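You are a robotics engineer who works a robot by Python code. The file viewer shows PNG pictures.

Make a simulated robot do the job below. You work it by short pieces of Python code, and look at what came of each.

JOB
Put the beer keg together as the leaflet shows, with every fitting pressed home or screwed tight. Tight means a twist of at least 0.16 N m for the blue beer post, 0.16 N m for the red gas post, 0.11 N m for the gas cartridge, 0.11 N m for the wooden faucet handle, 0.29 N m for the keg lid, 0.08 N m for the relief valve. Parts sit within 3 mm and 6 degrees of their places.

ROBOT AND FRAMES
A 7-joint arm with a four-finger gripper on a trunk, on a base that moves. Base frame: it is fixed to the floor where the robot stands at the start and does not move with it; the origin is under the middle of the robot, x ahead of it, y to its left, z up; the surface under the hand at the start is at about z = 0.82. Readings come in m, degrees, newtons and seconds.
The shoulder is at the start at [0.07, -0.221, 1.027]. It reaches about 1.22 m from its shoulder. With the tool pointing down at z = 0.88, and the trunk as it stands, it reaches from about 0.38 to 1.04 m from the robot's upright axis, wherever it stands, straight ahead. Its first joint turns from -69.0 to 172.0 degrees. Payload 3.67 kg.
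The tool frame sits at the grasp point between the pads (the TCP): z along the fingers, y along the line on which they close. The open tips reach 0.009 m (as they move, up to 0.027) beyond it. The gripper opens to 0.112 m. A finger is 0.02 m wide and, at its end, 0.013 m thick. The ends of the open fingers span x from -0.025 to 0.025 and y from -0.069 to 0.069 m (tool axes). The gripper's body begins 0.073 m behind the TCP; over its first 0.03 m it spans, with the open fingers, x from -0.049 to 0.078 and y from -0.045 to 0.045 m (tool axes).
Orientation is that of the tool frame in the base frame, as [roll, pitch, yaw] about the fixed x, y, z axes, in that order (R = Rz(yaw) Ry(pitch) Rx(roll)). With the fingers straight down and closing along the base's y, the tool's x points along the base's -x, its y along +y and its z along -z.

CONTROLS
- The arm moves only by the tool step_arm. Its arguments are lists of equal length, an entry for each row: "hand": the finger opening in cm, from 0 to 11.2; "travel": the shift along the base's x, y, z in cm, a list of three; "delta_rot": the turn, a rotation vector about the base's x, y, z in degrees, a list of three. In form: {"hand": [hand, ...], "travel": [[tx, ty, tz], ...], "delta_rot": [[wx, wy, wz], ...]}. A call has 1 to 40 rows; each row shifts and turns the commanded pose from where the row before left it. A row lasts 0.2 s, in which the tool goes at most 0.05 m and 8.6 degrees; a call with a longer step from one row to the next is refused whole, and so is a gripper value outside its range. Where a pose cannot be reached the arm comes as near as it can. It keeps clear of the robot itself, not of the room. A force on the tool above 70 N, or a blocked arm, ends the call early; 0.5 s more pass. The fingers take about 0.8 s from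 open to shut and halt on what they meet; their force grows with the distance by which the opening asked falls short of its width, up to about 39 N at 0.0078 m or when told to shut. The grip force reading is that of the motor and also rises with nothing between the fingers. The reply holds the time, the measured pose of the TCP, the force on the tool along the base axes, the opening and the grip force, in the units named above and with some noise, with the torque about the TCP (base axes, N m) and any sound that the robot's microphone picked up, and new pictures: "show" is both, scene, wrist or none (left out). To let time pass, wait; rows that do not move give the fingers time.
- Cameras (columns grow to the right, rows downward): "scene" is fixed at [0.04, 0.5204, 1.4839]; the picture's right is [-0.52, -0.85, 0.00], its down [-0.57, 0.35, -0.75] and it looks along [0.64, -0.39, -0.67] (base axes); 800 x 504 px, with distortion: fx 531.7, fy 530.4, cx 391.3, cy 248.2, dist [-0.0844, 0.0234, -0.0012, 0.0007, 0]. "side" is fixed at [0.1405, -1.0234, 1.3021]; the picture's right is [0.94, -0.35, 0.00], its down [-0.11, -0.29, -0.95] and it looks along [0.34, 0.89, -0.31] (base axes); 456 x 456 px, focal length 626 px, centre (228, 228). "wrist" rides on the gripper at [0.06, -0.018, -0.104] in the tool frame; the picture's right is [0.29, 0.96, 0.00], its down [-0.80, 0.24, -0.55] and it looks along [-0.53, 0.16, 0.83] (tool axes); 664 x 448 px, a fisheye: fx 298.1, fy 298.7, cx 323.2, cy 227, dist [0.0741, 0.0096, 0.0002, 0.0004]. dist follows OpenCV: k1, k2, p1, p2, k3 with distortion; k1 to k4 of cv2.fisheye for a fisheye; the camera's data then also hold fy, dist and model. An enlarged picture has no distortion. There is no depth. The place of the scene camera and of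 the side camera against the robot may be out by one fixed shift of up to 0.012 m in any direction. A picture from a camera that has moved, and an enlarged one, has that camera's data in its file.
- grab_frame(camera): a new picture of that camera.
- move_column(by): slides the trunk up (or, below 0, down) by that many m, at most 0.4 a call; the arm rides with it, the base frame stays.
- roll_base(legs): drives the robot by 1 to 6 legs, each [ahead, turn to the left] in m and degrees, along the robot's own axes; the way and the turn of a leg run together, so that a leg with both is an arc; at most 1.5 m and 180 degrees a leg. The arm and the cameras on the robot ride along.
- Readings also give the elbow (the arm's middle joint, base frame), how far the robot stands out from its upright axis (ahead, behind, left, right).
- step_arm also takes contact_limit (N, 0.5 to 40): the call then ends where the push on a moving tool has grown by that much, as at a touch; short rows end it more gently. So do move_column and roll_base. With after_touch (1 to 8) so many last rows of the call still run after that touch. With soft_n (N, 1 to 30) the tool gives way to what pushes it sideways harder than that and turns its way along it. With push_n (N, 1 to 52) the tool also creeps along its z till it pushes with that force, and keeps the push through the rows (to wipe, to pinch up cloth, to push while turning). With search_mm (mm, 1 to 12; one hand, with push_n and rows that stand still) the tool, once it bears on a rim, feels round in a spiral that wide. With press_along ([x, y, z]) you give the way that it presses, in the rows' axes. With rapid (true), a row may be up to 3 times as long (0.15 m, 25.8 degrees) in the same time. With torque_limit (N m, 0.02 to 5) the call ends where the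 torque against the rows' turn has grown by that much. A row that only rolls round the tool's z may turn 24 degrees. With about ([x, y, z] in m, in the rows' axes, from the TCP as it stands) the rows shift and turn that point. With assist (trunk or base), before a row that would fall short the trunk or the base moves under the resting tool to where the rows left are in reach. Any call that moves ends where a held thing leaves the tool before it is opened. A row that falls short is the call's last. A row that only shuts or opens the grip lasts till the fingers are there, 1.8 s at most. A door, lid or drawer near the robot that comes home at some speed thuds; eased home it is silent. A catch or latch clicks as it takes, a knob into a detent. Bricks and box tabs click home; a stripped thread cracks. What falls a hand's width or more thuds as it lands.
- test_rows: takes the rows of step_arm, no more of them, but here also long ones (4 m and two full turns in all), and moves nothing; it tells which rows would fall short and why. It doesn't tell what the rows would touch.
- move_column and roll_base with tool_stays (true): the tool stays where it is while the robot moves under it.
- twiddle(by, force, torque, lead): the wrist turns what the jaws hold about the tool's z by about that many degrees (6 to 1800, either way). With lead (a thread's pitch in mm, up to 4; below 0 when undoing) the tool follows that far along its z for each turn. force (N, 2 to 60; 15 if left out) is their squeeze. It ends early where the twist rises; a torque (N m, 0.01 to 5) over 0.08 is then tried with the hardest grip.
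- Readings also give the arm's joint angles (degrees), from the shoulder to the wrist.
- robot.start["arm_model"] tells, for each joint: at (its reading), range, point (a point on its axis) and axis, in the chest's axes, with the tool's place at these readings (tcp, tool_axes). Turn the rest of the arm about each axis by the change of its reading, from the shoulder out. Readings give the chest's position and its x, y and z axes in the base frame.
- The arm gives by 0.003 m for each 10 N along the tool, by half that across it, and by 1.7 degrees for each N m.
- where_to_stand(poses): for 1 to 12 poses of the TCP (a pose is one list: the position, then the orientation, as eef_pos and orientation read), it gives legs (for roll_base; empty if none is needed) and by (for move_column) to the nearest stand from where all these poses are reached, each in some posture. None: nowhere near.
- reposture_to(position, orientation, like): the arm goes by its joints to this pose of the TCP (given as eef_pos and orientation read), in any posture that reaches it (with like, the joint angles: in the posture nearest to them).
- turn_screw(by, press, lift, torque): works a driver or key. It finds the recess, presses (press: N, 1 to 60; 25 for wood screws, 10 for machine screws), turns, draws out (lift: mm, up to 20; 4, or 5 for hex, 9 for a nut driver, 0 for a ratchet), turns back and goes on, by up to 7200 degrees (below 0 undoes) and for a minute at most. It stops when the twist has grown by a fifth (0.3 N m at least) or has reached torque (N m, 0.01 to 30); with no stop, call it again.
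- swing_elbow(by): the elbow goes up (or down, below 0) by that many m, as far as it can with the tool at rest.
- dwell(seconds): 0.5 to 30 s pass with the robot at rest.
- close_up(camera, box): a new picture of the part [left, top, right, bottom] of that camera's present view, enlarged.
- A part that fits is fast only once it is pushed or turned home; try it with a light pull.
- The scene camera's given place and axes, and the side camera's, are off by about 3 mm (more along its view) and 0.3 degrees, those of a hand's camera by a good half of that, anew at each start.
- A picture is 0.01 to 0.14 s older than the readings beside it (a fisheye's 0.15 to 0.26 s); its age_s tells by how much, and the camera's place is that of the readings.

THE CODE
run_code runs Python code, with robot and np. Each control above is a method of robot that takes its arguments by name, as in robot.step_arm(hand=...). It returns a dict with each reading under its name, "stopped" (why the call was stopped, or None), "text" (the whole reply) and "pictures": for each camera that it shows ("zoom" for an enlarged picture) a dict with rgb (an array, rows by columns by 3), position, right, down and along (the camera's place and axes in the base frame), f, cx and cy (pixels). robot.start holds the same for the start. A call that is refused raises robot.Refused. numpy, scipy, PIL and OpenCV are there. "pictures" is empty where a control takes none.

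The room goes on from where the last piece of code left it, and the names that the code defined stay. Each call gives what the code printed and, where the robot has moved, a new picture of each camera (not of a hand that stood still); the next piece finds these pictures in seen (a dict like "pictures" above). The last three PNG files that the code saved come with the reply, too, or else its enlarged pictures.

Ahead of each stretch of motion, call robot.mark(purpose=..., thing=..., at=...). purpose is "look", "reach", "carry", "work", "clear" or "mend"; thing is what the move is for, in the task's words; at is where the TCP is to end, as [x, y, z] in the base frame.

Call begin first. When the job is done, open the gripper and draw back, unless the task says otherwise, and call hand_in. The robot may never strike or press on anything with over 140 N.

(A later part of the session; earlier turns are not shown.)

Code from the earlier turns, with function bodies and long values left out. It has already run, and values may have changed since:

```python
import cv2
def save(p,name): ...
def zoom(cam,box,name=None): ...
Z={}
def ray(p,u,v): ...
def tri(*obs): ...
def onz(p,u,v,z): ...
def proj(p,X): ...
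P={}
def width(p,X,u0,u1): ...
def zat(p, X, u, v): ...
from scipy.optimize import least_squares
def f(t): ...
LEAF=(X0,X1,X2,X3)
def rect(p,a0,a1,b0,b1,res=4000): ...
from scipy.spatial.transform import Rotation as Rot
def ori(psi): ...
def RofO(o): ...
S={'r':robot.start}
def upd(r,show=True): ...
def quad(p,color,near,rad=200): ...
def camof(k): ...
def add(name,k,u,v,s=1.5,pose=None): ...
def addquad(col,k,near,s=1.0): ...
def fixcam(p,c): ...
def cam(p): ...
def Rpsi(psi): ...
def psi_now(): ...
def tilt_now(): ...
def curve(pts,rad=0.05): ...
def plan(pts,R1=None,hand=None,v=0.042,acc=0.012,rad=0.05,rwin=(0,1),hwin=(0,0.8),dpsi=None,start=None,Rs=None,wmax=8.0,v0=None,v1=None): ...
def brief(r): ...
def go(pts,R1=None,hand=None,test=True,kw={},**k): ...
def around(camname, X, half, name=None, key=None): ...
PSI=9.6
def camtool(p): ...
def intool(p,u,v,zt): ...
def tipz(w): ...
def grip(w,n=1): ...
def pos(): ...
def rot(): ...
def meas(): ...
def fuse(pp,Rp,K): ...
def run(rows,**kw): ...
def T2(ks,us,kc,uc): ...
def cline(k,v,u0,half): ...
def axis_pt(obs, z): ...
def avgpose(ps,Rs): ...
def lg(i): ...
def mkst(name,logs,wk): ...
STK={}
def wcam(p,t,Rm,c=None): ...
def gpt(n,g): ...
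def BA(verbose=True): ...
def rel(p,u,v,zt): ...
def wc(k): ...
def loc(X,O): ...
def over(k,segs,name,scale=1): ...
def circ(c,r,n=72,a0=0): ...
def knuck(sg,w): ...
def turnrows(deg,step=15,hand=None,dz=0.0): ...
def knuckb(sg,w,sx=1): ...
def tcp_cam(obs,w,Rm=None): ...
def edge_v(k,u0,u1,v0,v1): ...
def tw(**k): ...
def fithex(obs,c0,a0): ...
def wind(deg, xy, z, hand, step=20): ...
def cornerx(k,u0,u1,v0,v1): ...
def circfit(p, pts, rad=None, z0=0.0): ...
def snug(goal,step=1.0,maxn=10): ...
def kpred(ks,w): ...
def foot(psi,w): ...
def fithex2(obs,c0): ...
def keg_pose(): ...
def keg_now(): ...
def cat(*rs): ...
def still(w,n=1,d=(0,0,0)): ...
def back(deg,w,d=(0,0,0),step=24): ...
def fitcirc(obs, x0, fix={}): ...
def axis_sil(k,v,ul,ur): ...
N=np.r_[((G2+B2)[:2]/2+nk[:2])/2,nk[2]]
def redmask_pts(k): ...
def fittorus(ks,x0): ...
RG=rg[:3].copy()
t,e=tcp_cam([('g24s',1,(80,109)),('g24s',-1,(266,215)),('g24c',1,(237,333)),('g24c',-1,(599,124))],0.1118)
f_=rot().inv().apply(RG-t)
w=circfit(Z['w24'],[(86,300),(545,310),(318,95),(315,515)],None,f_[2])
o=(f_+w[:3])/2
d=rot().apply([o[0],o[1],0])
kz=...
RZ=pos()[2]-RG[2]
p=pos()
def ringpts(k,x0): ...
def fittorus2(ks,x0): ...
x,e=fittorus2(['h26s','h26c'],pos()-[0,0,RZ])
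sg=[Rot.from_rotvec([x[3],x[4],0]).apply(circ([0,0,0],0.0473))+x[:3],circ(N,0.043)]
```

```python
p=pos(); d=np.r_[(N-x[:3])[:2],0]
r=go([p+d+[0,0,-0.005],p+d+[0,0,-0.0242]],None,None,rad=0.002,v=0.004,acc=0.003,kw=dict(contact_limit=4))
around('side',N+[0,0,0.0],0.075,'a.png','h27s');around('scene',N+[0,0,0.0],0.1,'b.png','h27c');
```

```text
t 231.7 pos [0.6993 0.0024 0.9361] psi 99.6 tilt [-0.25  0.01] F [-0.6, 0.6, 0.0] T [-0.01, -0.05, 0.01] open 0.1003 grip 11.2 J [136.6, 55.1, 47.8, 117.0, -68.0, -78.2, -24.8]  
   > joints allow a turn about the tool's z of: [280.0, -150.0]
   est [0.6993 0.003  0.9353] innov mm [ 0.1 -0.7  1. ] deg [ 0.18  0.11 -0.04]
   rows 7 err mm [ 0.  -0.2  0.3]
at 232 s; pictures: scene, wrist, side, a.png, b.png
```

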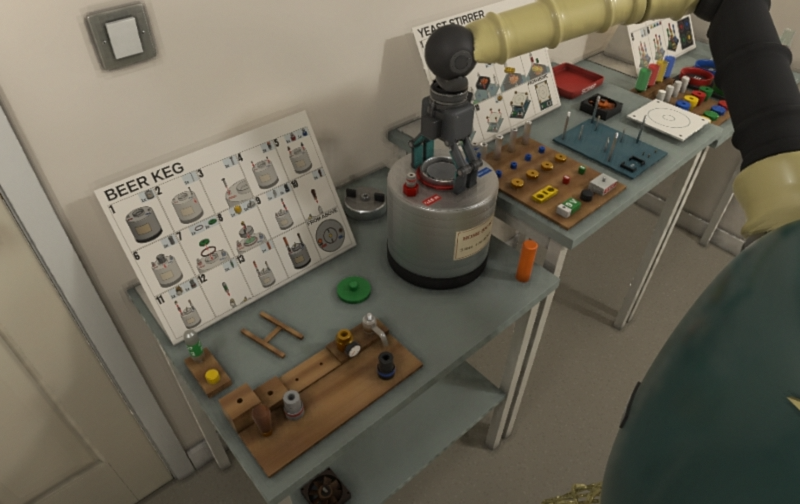

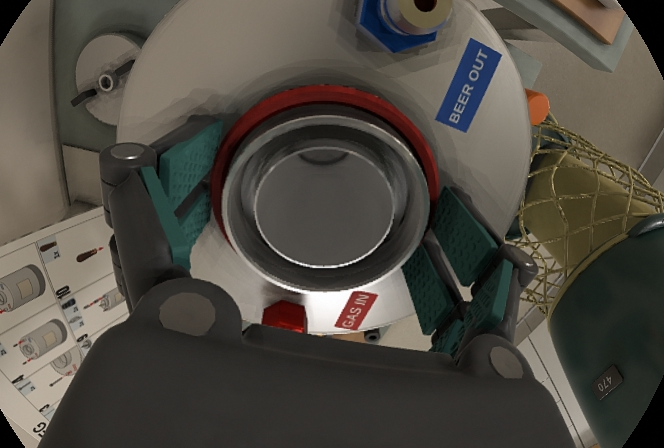

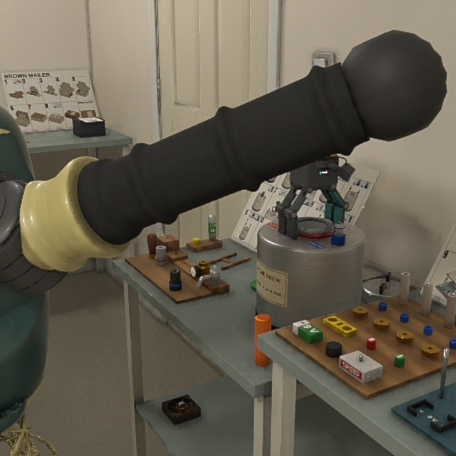

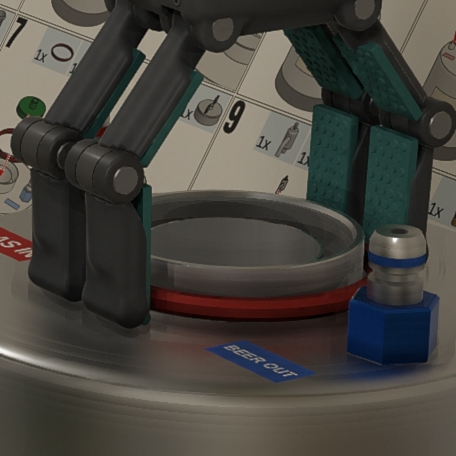

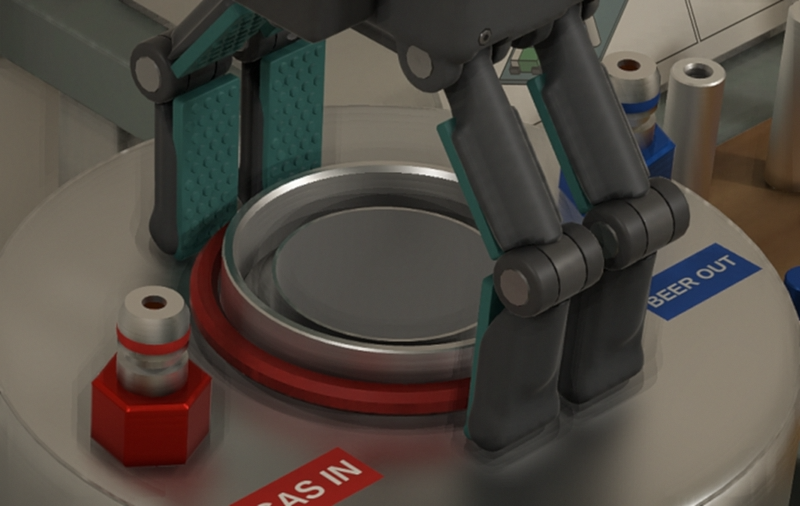

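```python
BA(False); print('cap',P['cap'],'yellow',P['yellow'],'cart',P['cart'])
C=P['cap']
print('knob d',width(wc('w21'),C,263,305),width(cam('bas2'),C,146,192))
dsc,e=fitcirc([(cam('bas2'),[(75,162),(265,156),(170,92),(170,229)]),(wc('w21'),[(201,566),(370,566),(286,634)])],[*C[:2],0.73,0.032]); print(dsc,e)
dep=C[2]-dsc[2]; print(dep); assert 0.008<dep<0.018
robot.mark(purpose='clear',thing='red lid ring',at=list(pos()+[0,0,0.05]))
grip(10.8)
tgt=C+[0,0,0.0268+0.006]
robot.mark(purpose='reach',thing='green basket cap',at=list(C+[0,0,0.026-dep+0.002]))
p=pos()
r=go([p+[0,0,0.075],np.r_[tgt[:2],1.01],tgt],Rpsi(PSI),2.4,rad=[0.028,0.05],rwin=(0.1,0.75),hwin=(0.1,0.55))
Z['w28']=zoom('wrist',[240,100,420,280],'a.png')
around('scene',C+[0,0,0.025],0.09,'b.png','g28c');around('side',C+[0,0,0.03],0.07,'c.png','g28s');
kpred(['g28c','g28s'],r['opening'])
```

```text
scene [ 5.5 -1.4 -1.2] [-0.21 -0.25 -0.28]
side [-0.5 -3.4 -9.7] [-0.04 -0.06 -0.03]
wrist [-0.6 -1.4 -0.5] [ 0.04  0.06 -0.13]
g [ 0.0256  0.0281 -0.0782  0.0255  0.0692 -0.0404  0.019   0.0417 -0.1294 -0.0877  0.025   0.0048 -0.022 ] cost 78.32550047804837 521
p1 [ 0.7323 -0.0462  1.0496] [-1.  -0.7  0.2] [-0.06  0.05 -0.02]
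p10 [0.5689 0.3901 0.7836] [-0.1  0.4 -0.3] [-0. -0. -0.]
p2 [0.5385 0.4877 0.9641] [ 0.4 -0.1  0.2] [ 0.01 -0.1   0.25]
p21 [0.5367 0.144  0.8788] [ 0.   0.3 -0.1] [-0.01  0.01  0.  ]
p24 [0.6736 0.3856 0.7518] [ 0.4  0.1 -0.3] [-0.01  0.01  0.02]
p3 [ 0.7153 -0.0783  1.1602] [ 0.4 -0.5 -0.1] [-0.07  0.02 -0.  ]
p4 [ 0.7133 -0.0811  0.9623] [0.  0.1 0.4] [ 0.03 -0.01 -0.02]
p5 [0.5455 0.4363 0.8066] [-0.3 -0.3  0.1] [-0.01  0.04 -0.05]
p6 [0.6864 0.0818 1.0022] [-0.1 -0.6 -0.6] [-0.04  0.03  0.02]
p7 [0.5771 0.3423 0.7827] [0.1 0.3 0.1] [ 0.05 -0.01  0.03]
start [ 0.6454 -0.3496  1.0489] [-0.   0.9 -0.2] [ 0.05 -0.02 -0.02]
[('g:piv-', 'g0', [-0.3, -4.3]), ('g:kn+', 'g0', [-3.7, 3.2]), ('g:kn-', 'g2c', [1.4, 6.0]), ('g:pad-o', 'g2s', [-0.2, -4.3]), ('handle', 'p0', [-4.2, -1.1]), ('pop1', 'w7b', [3.7, 3.6])]
cap [0.6937 0.2048 0.7414] yellow [0.6241 0.5081 0.7493] cart [0.6728 0.5164 0.811 ]
knob d 0.016025100029787177 0.016038298927504465
[0.6939 0.2054 0.7297 0.0334] [-0.1  0.1 -0.4  0.2  0.  -0.3  0.5]
0.011704124235924707
t 232.3 pos [0.7006 0.0011 0.9353] psi 99.6 tilt [-0.27  0.04] F [0.1, -0.3, -0.2] T [0.0, -0.03, 0.0] open 0.1083 grip 0.0 J [136.6, 55.2, 47.8, 117.1, -68.1, -78.2, -24.8]  
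   > mean force: [-0.19, -0.06, 0.28]
   > joints allow a turn about the tool's z of: [280.0, -150.0]
   est [0.6996 0.0025 0.9353] innov mm [ 1.3 -1.9 -0. ] deg [ 0.14  0.08 -0.03]
t 236.5 pos [0.6926 0.2055 0.7738] psi 9.6 tilt [-0.17 -0.07] F [-0.1, 0.2, -0.5] T [0.01, -0.01, -0.02] open 0.0234 grip 0.1 J [127.0, 21.8, 35.5, 106.6, -58.9, -49.1, 70.9]  
   > joints allow a turn about the tool's z of: [160.0, -250.0]
   est [0.6932 0.2051 0.774 ] innov mm [-1.1  0.7 -0.4] deg [-0.17  0.38  0.  ]
   rows 19 err mm [-0.5  0.3 -0.2]
g28c {(1, 1): [376.0, 267.0], (1, -1): [236.0, 144.0], (-1, 1): [555.0, 163.0], (-1, -1): [413.0, 45.0]}
g28s {(1, 1): [111.0, 138.0], (1, -1): [251.0, 109.0], (-1, 1): [200.0, 189.0], (-1, -1): [342.0, 158.0]}
at 237 s; pictures: scene, wrist, side, a.png, b.png, c.png
```

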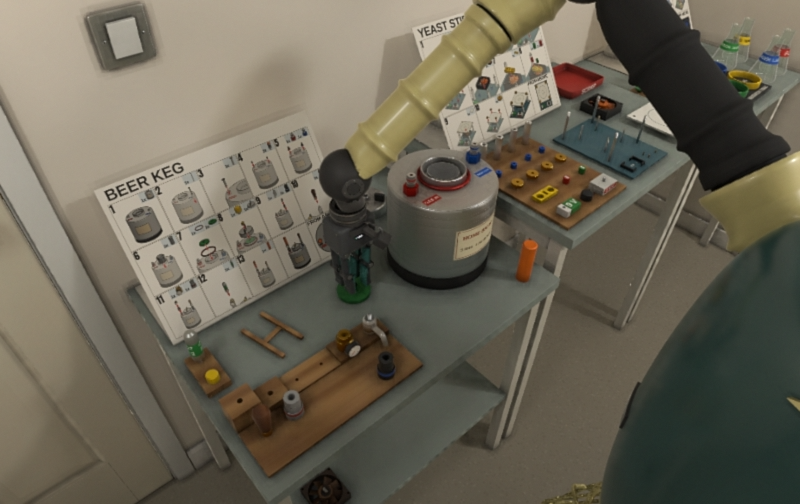

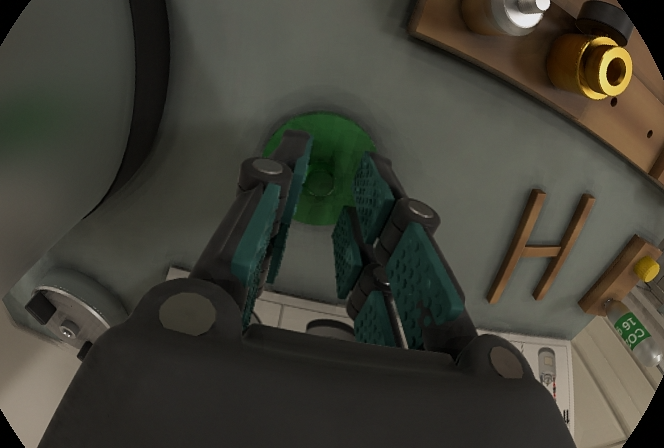

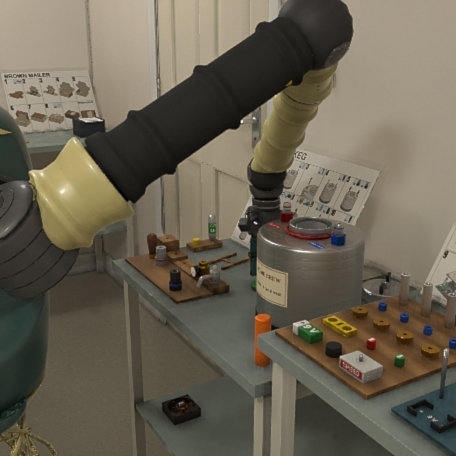

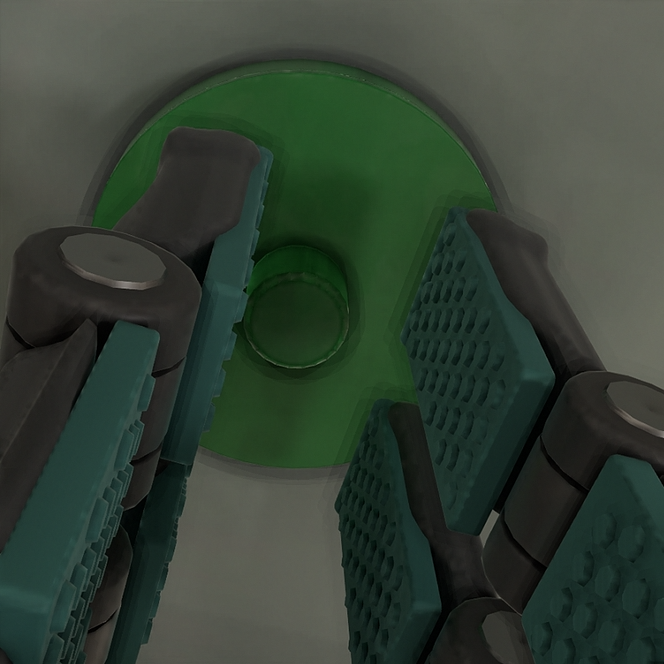

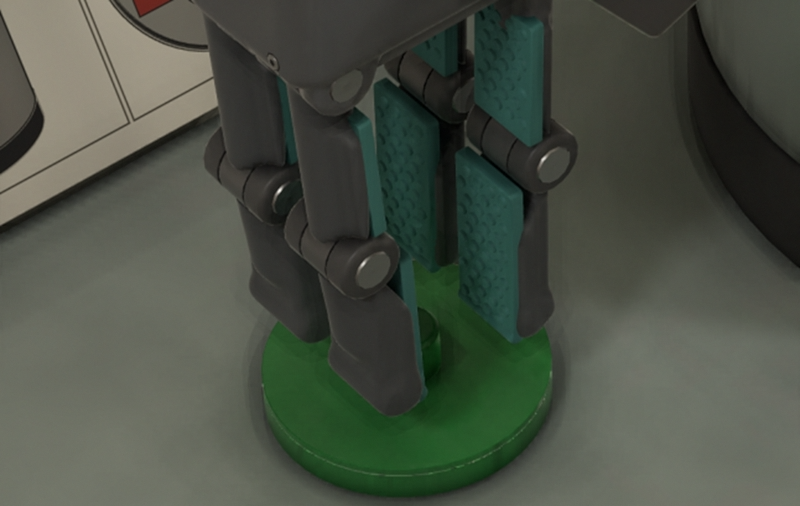

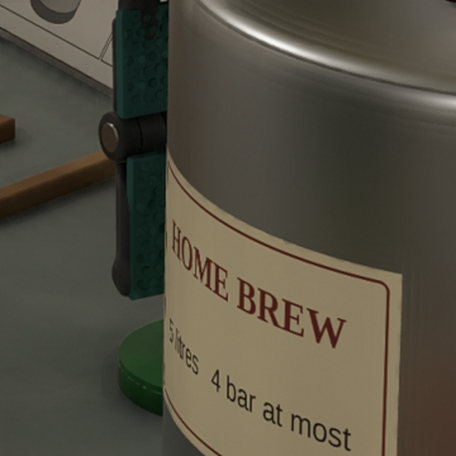

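```python
t,e=tcp_cam([('g28s',1,(108,137)),('g28c',1,(373,270)),('g28c',-1,(553,165))],0.0234)
f_=rot().inv().apply(C-t); w=rel(Z['w28'],297,322,f_[2]); print(t,e,f_,w)
o=(f_+w)/2; assert np.linalg.norm(o[:2])<0.004
S['p']=t.copy(); d=rot().apply([o[0],o[1],0])
go([np.r_[(t+d)[:2],0.758]],Rpsi(PSI),None,acc=0.005)
r=grip(0.8)
assert 0.010<r['opening']<0.016
robot.mark(purpose='carry',thing='green basket cap',at=list(np.r_[N[:2],0.964]))
p=pos()
r=go([np.r_[p[:2],1.015],np.r_[N[:2],1.015],np.r_[N[:2],0.982]],Rpsi(PSI),None,rad=[0.045,0.025],acc=0.009)
around('side',N+[0,0,0.025],0.075,'a.png','h29s');around('scene',N+[0,0,0.025],0.1,'b.png','h29c');Z['w29']=zoom('wrist',[220,80,430,290],'c.png')
kpred(['h29c','h29s'],r['opening'])
```

```text
[0.6927 0.206  0.7742] [ 0.3 -0.4  0.2 -0.1 -0.1  0.5] [-0.0009 -0.0014  0.0328] [-0.0005 -0.0015  0.0328]
t 237.5 pos [0.6943 0.2037 0.7591] psi 9.6 tilt [-0.07 -0.04] F [0.2, -0.5, 0.7] T [-0.02, 0.03, -0.02] open 0.0234 grip 0.1 J [126.0, 21.4, 34.5, 106.5, -59.6, -47.5, 71.1]  
   > joints allow a turn about the tool's z of: [160.0, -250.0]
   est [0.6938 0.2044 0.7583] innov mm [ 0.6 -1.   1.1] deg [-0.15  0.28  0.  ]
   rows 3 err mm [ 0.2 -0.2  0.3]
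t 238.4 pos [0.6938 0.2038 0.7595] psi 9.6 tilt [-0.04  0.03] F [0.3, 0.1, 0.2] T [0.0, 0.01, 0.01] open 0.0117 grip 14.8 J [126.2, 21.5, 34.4, 106.8, -59.9, -47.0, 71.4]  
   > mean force: [-0.01, -0.17, 0.02]
   > joints allow a turn about the tool's z of: [160.0, -250.0]
   est [0.6938 0.2043 0.7586] innov mm [-0.  -0.6  1.2] deg [ 0.25 -0.14  0.  ]
t 242.0 pos [0.7027 0.0017 0.9831] psi 9.6 tilt [ 0.1  -0.03] F [-0.1, -0.5, 0.3] T [0.0, -0.01, 0.03] open 0.0117 grip 14.3 J [151.4, 45.7, 31.8, 115.4, -56.8, -70.7, 58.0]  
   > joints allow a turn about the tool's z of: [180.0, -240.0]
   est [0.7027 0.002  0.9825] innov mm [ 2.6 -0.6  1.1] deg [-0.07 -0.21 -0.  ]
   rows 15 err mm [ 2.6 -0.3  0.5]
h29c {(1, 1): [424.0, 162.0], (1, -1): [275.0, 79.0], (-1, 1): [536.0, 109.0], (-1, -1): [386.0, 28.0]}
h29s {(1, 1): [141.0, 98.0], (1, -1): [266.0, 78.0], (-1, 1): [213.0, 124.0], (-1, -1): [339.0, 103.0]}
at 242 s; pictures: scene, wrist, side, a.png, b.png, c.png
```

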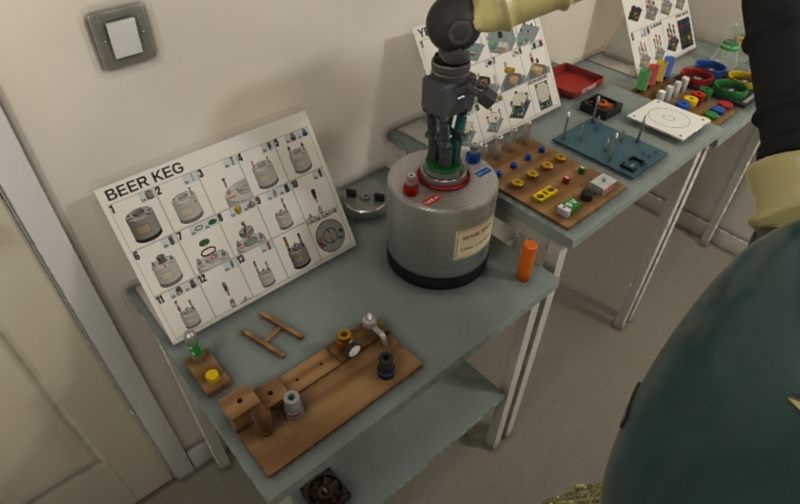

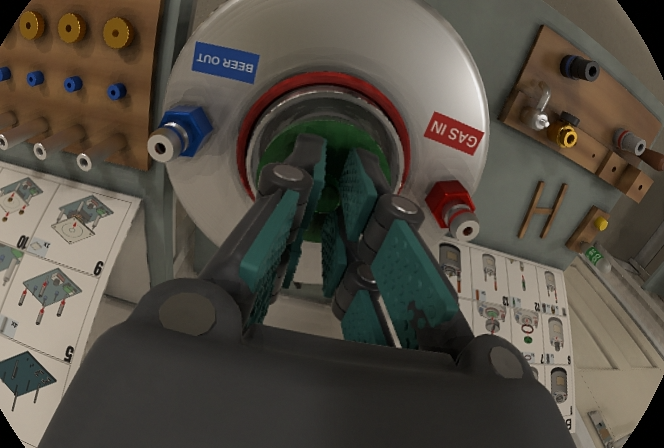

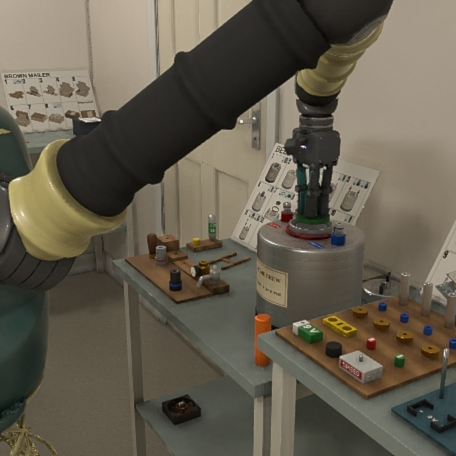

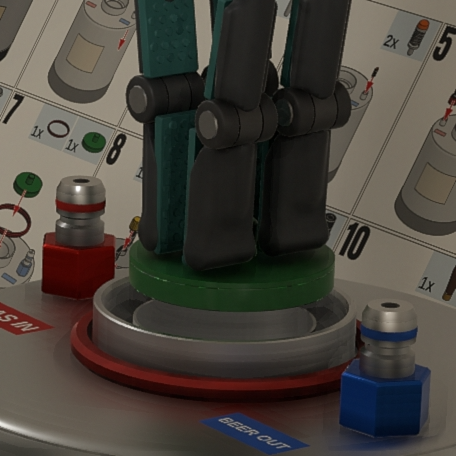

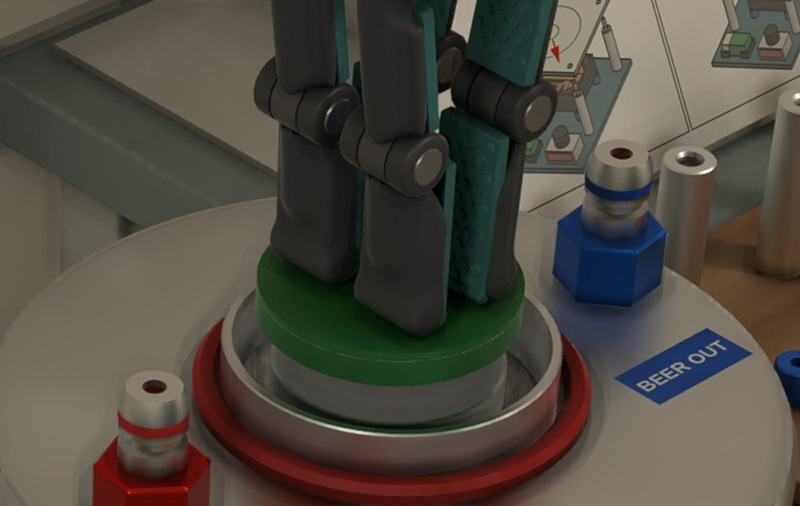

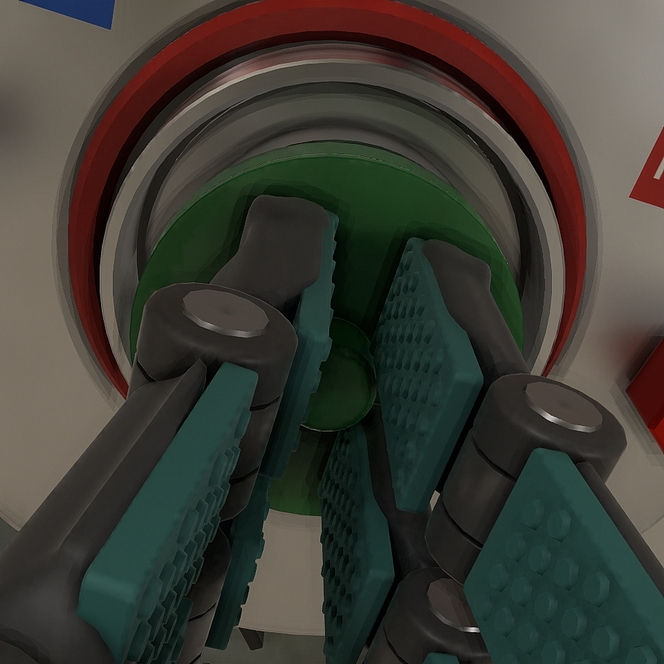

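```python
def vaxis(obs):
    # xy of a vertical axis from (key, v, ul, ur) silhouettes
    A=[];b=[]
    for k,v,ul,ur in obs:
        q=cam(k); o,a=ray(q,ul,v); c=ray(q,ur,v)[1]; a=a[:2]/np.linalg.norm(a[:2]); c=c[:2]/np.linalg.norm(c[:2]); m=a+c; n=np.array([-m[1],m[0]])/np.linalg.norm(m); A.append(n); b.append(n@o[:2])
    return np.linalg.lstsq(np.array(A),np.array(b),rcond=None)[0]
cx=vaxis([('h29s',270,130,335),('h29c',305,257,523)]); bx=vaxis([('h29s',320,133,316),('h29c',368,271,507)])
t,e=tcp_cam([('h29s',1,(137,100)),('h29s',-1,(208,126)),('h29c',1,(428,167)),('h29c',-1,(539,113))],0.0117)
print('cap',cx,'basket',bx,'neck',N,'tcp',t,e, 'basket earlier',np.array([0.6999,0.0031])+rot().apply([-0.0003,-0.0002,0])[:2])
S['p']=t.copy(); p=pos(); d=np.r_[(bx+N[:2])/2-cx,0]; assert np.linalg.norm(d)<0.005
r=go([p+d+[0,0,-0.006],p+d+[0,0,-0.022]],None,None,rad=0.002,v=0.003,acc=0.003,kw=dict(contact_limit=5))
around('side',N+[0,0,0.025],0.075,'a.png','h30s');around('scene',N+[0,0,0.025],0.1,'b.png','h30c');Z['w30']=zoom('wrist',[220,80,430,290],'c.png')
```

```text
cap [0.7024 0.0018] basket [0.7004 0.0021] neck [0.7001 0.0023 0.9372] tcp [0.7012 0.002  0.982 ] [ 0.  -0.3  0.4 -0.2 -0.4  0.3  0.5  0.2] basket earlier [0.7002 0.003 ]
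t 244.3 pos [0.6995 0.     0.9616] psi 9.6 tilt [ 0.19 -0.06] F [-0.3, 0.2, 1.3] T [0.03, 0.0, -0.01] open 0.0117 grip 14.5 J [150.3, 46.0, 31.2, 116.6, -58.3, -69.0, 59.0] STOP stopped in row 8: the force on the tool changed by as much as was asked; the commanded pose now lies on the row's line, as far along as the tool got
   > joints allow a turn about the tool's z of: [180.0, -240.0]
   > stopped in row 8: the force on the tool changed by as much as was asked; the commanded pose now lies on the row's line, as far along as the tool got
   est [0.6994 0.     0.9613] innov mm [ 0.4 -2.4  1.6] deg [-0.04 -0.12 -0.  ]
   rows 8 err mm [ 0.3 -2.4  1.3]
at 244 s; pictures: scene, wrist, side, a.png, b.png, c.png
```

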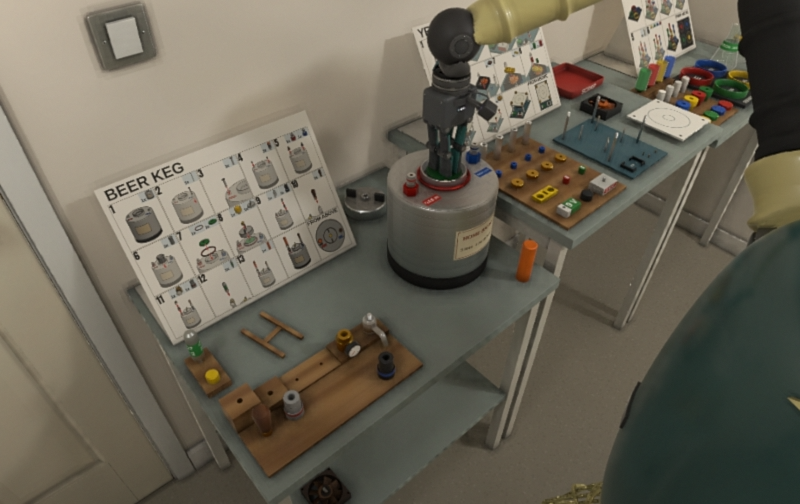

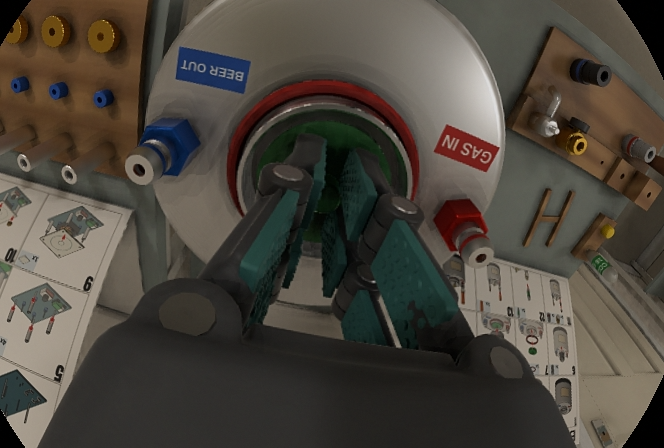

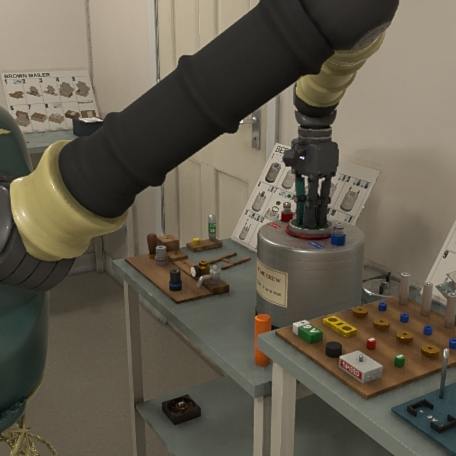

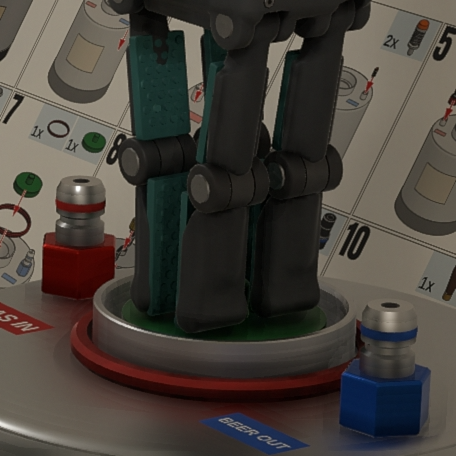

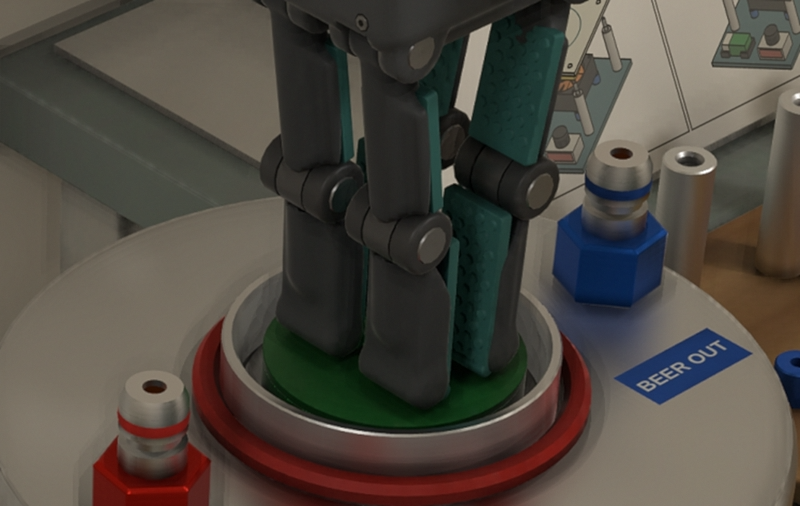

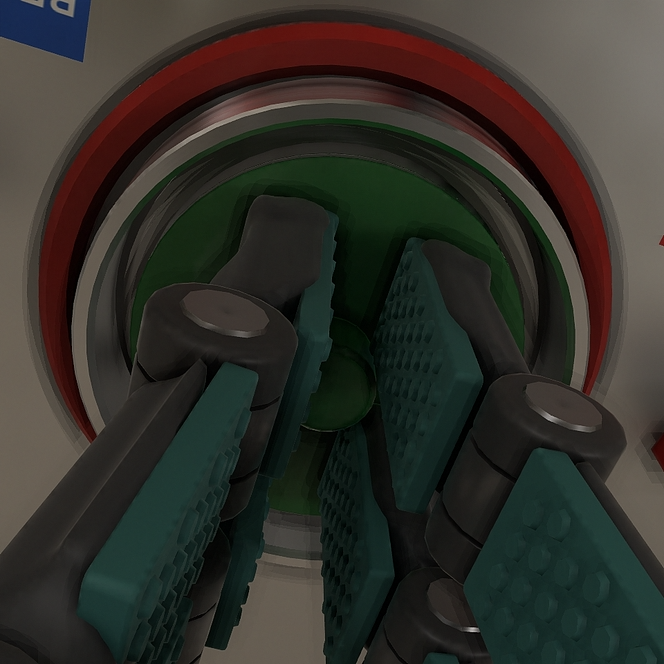

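```python
t0_,e=tcp_cam([('h30s',1,(129,161)),('h30s',-1,(200,189)),('h30c',1,(432,246)),('h30c',-1,(541,191))],0.0117); print(t0_,e)
print('basket top from side',zat(cam('h29s'),np.r_[bx,0],316,320), 'cap top',zat(cam('h30s'),np.r_[bx,0],327,321))
S['p']=t0_.copy()
robot.mark(purpose='work',thing='green basket cap',at=list(pos()))
r=run(still(0.8,6),push_n=20)
around('side',N+[0,0,0.025],0.075,'a.png','h31s');around('scene',N+[0,0,0.025],0.1,'b.png','h31c');
```

```text
[0.6986 0.0011 0.9617] [-0.2  0.6 -0.3  0.1 -0.8 -0.3  0.6 -0.3]
basket top from side 0.9326336189439002 cap top 0.9325117040224968
t 245.7 pos [0.6988 0.0013 0.9627] psi 9.6 tilt [ 0.45 -0.02] F [-0.5, -1.6, 19.9] T [-0.02, 0.0, -0.03] open 0.0117 grip 14.1 J [150.3, 45.9, 31.1, 116.6, -58.5, -68.7, 59.1]  
   > mean force: [0.55, -1.84, 16.26]
   > joints allow a turn about the tool's z of: [190.0, -240.0]
   > heard: snap
   est [0.6988 0.0013 0.9625] innov mm [0.2 0.2 1. ] deg [ 0.04 -0.32 -0.  ]
at 246 s; pictures: scene, wrist, side, a.png, b.png
```

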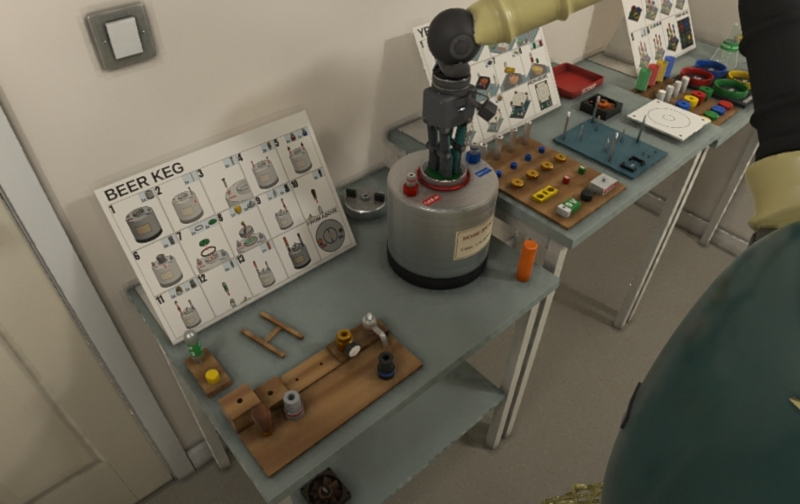

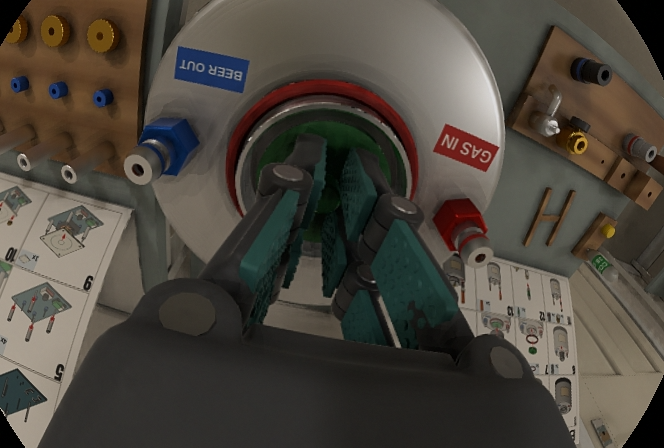

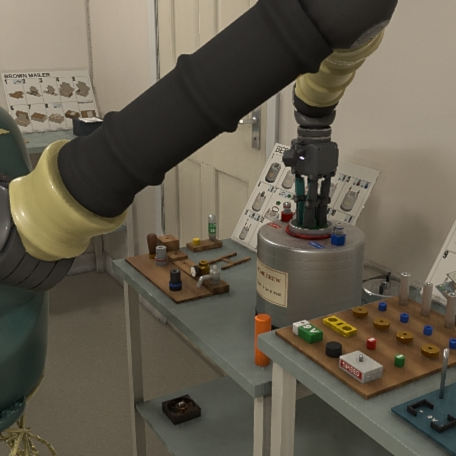

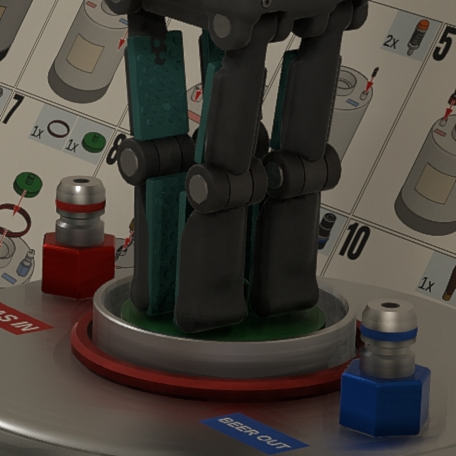

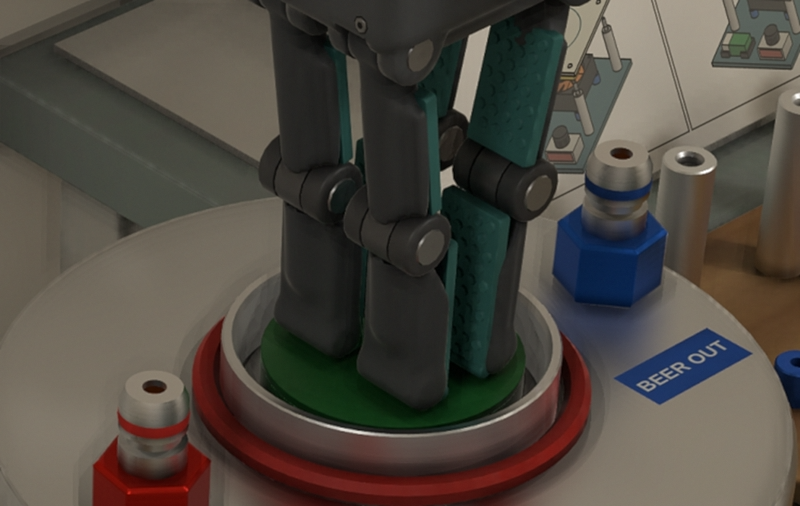

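```python
robot.mark(purpose='clear',thing='green basket cap',at=list(pos()+[0,0,0.008]))
r=run(cat(still(0.8,1,(0,0,0.004)),still(2.4),still(2.4,1,(0.0007,0.0005,0.008)),still(8.95)))
S['p']=meas()[0]*0.5+camtool(robot.grab_frame(camera='wrist')['pictures']['wrist'])[0]*0.5; print(pos())
around('side',N+[0,0,0.025],0.085,'a.png','h32s');around('scene',N+[0,0,0.025],0.11,'b.png','h32c');Z['w32']=zoom('wrist',[200,70,450,300],'c.png')
kpred(['h32c','h32s'],r['opening'])
```

```text
t 252.2 pos [0.6995 0.0014 0.9646] psi 9.6 tilt [ 0.36 -0.01] F [0.4, -0.1, -0.4] T [0.03, -0.02, 0.0] open 0.0888 grip 0.1 J [150.6, 45.8, 31.0, 116.2, -57.6, -68.9, 58.5]  
   > joints allow a turn about the tool's z of: [180.0, -240.0]
   est [0.6995 0.0017 0.9646] innov mm [ 0.  -0.4 -9.9] deg [ 0.04  0.35 -0.1 ]
[0.6996 0.0016 0.9641]
h32c {(1, 1): [320.0, 265.0], (1, -1): [185.0, 184.0], (-1, 1): [627.0, 114.0], (-1, -1): [490.0, 42.0]}
h32s {(1, 1): [85.0, 119.0], (1, -1): [194.0, 102.0], (-1, 1): [275.0, 191.0], (-1, -1): [389.0, 171.0]}
at 252 s; pictures: scene, wrist, side, a.png, b.png, c.png
```

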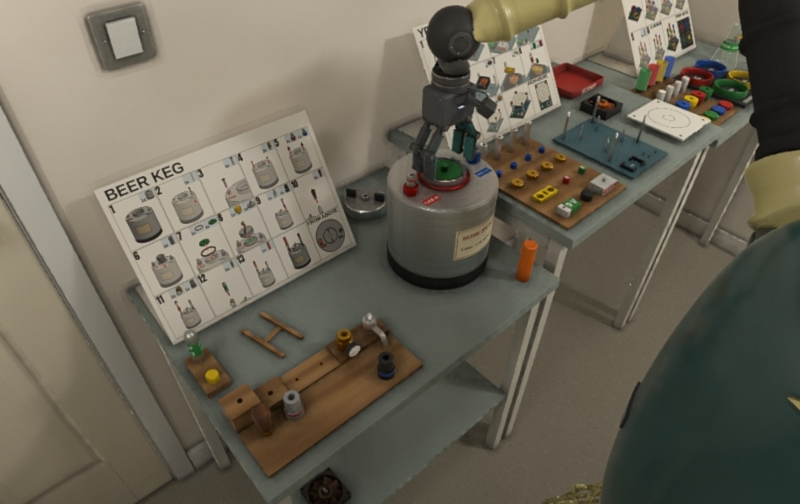

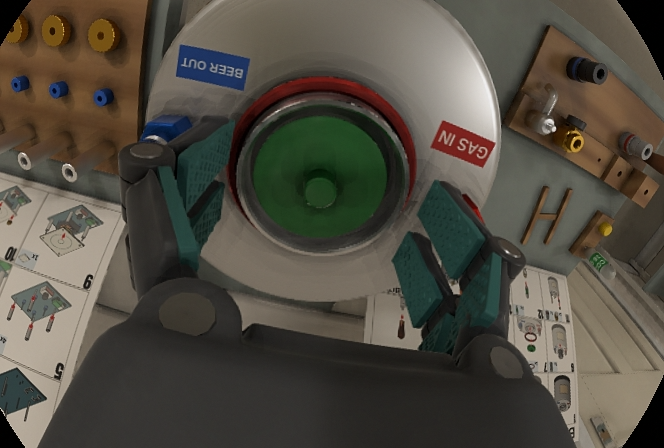

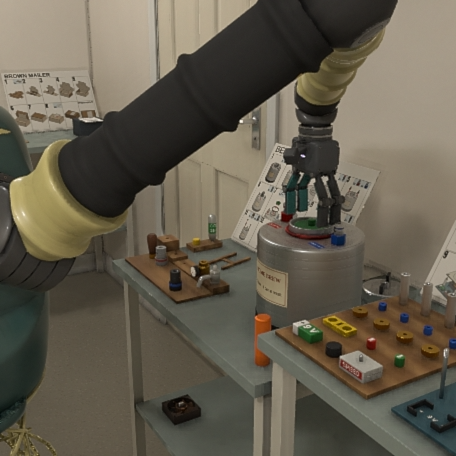

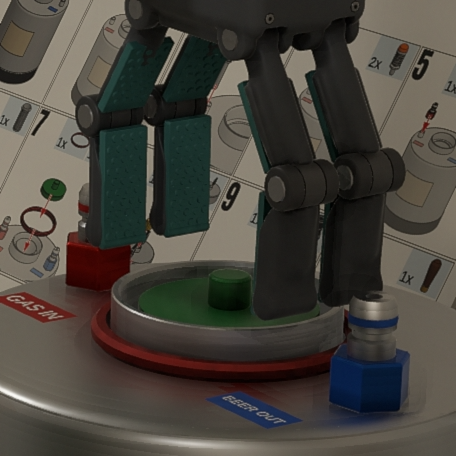

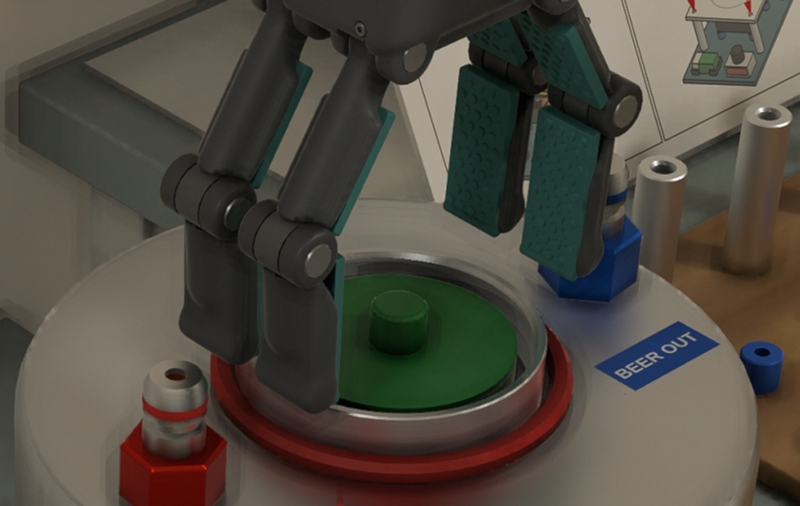

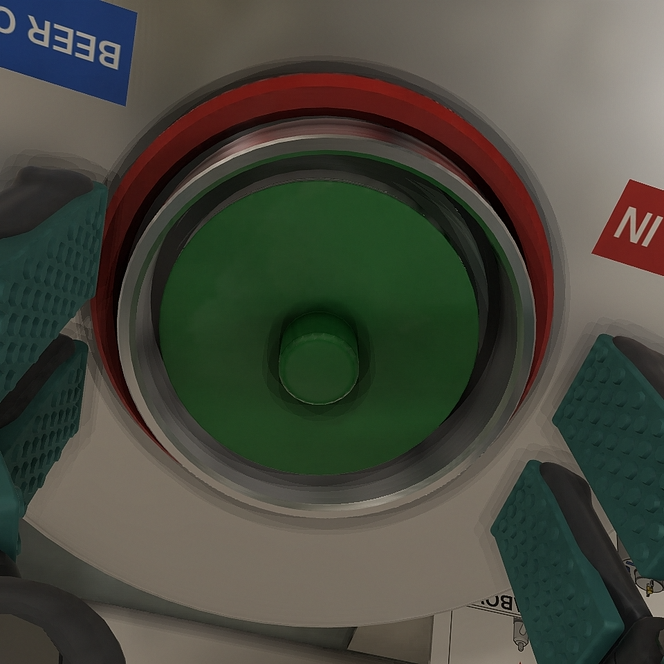

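```python
t,e=tcp_cam([('h32s',1,(85,117)),('h32s',-1,(277,189)),('h32c',1,(319,262)),('h32c',-1,(626,111))],0.0888)
f_=rot().inv().apply(N-t); w=circfit(Z['w32'],[(117,325),(537,335),(325,135),(325,517)],None,f_[2]); print(t,e,f_,w)
S['p']=t.copy(); o=(f_+w[:3])/2; d=rot().apply([o[0],o[1],0]); d[2]=0
robot.mark(purpose='work',thing='red lid ring',at=list(np.r_[N[:2],0.945]))
r=go([t+d+[0,0,-0.004],np.r_[(t+d)[:2],0.9435]],Rpsi(PSI),None,rad=0.002,v=0.004,acc=0.003,kw=dict(contact_limit=4))
print('tips',pos()[2]-tipz(0.0888))
if pos()[2]<0.948:
    r=run(still(S['hand'],5),push_n=20)
around('side',N+[0,0,0.0],0.075,'a.png','h33s');around('scene',N+[0,0,0.0],0.1,'b.png','h33c');
```

```text
[0.7    0.0018 0.9649] [ 0.6  0.4 -0.8  0.1  0.1 -0.5 -0.2  0.1] [-0.0001  0.0005  0.0277] [-0.0002 -0.0002  0.0277  0.0428]
t 254.2 pos [0.7008 0.0019 0.9459] psi 9.5 tilt [ 0.09 -0.07] F [0.6, -0.3, 2.1] T [-0.03, -0.03, 0.02] open 0.0893 grip 0.7 J [149.2, 45.8, 30.6, 116.8, -59.0, -67.3, 59.2] STOP stopped in row 6: the force on the tool changed by as much as was asked; the commanded pose now lies on the row's line, as far along as the tool got
   > joints allow a turn about the tool's z of: [190.0, -240.0]
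   > stopped in row 6: the force on the tool changed by as much as was asked; the commanded pose now lies on the row's line, as far along as the tool got
   est [0.7007 0.0019 0.9459] innov mm [ 0.7 -0.   2.4] deg [-0.08 -0.12 -0.1 ]
   rows 6 err mm [ 0.6 -0.   2.4]
tips 0.9273734550817204
t 255.4 pos [0.6999 0.0031 0.9445] psi 9.6 tilt [ 0.12 -0.16] F [-0.1, -1.4, 19.5] T [-0.29, -0.05, 0.03] open 0.0913 grip 7.5 J [149.0, 45.5, 30.4, 116.8, -59.0, -67.2, 59.2]  
   > mean force: [0.45, -0.82, 15.09]
   > joints allow a turn about the tool's z of: [190.0, -240.0]
   est [0.7001 0.0029 0.9448] innov mm [-0.8  1.2 -1.4] deg [-0.11 -0.04  0.08]
at 255 s; pictures: scene, wrist, side, a.png, b.png
```

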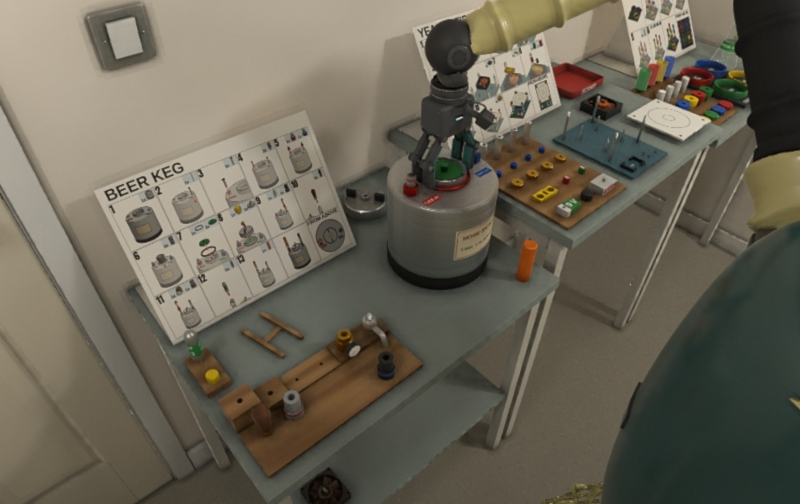

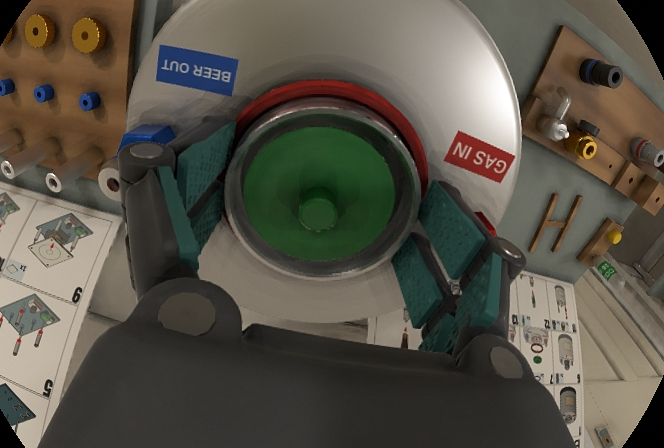

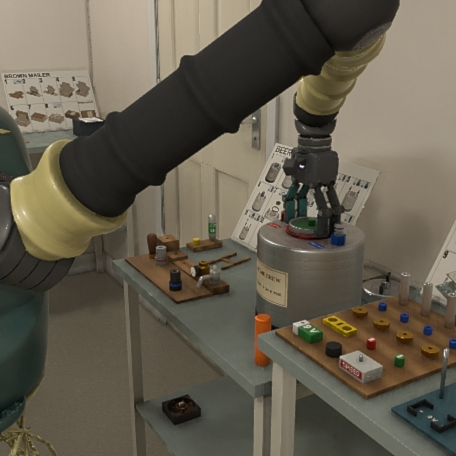

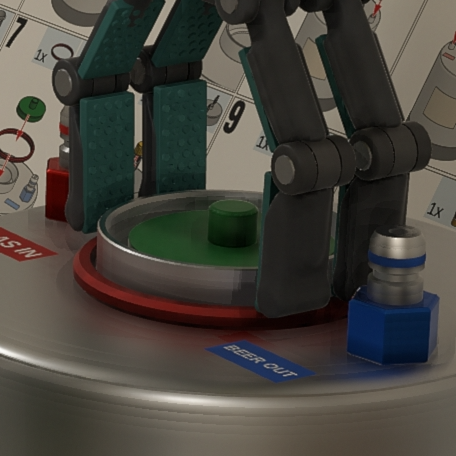

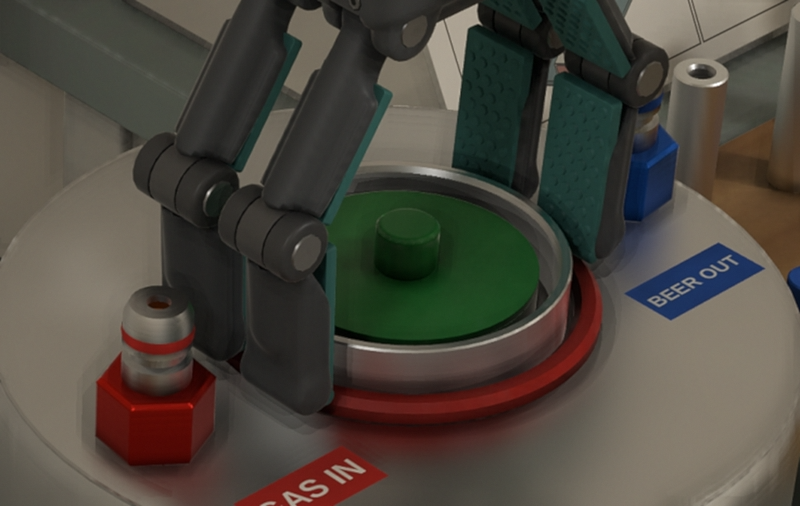

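```python
Z['sw_c']=zoom('scene',[75,0,175,75],'a.png'); Z['sw_s']=zoom('side',[290,35,356,101],'b.png'); Z['lid2']=zoom('scene',[310,165,430,240])
L=P['lidboss']
X,e=tri((cam('g2s'),133,43),(cam('g2c'),601,76)); 
T_=S['T']['p1']
for us,uc in [((133,43),(547,76)),((139,126),(577,158)),((204,122),(616,118)),((134,88),(527,122))]:
    X,e=tri((cam('g2s'),*us),(cam('g2c'),*uc)); print(T_[1].inv().apply(X-T_[0]),round(e[0]*1000,1))
for uv in [(505,8),(172,160)]: print('table back',loc(onz(cam('lid2'),*uv,0.7205),L))
print('leaflet',loc(LEAF[1],L),loc(LEAF[2],L),'keg',loc(N,L))
```

```text
[ 0.0638 -0.003  -0.1282] 1.2
[ 0.0742 -0.0143 -0.1   ] 0.1
[ 0.0754 -0.0427 -0.1048] 0.5
[ 0.0595 -0.0015 -0.112 ] 1.4
table back [ 105.7 -150.9  -34.7]
table back [108.3   8.5 -34.7]
leaflet [ 67.4  94.2 226.3] [-85.5  96.2 -36.2] keg [-225.4  -13.4  182. ]
at 255 s; pictures: a.png, b.png
```

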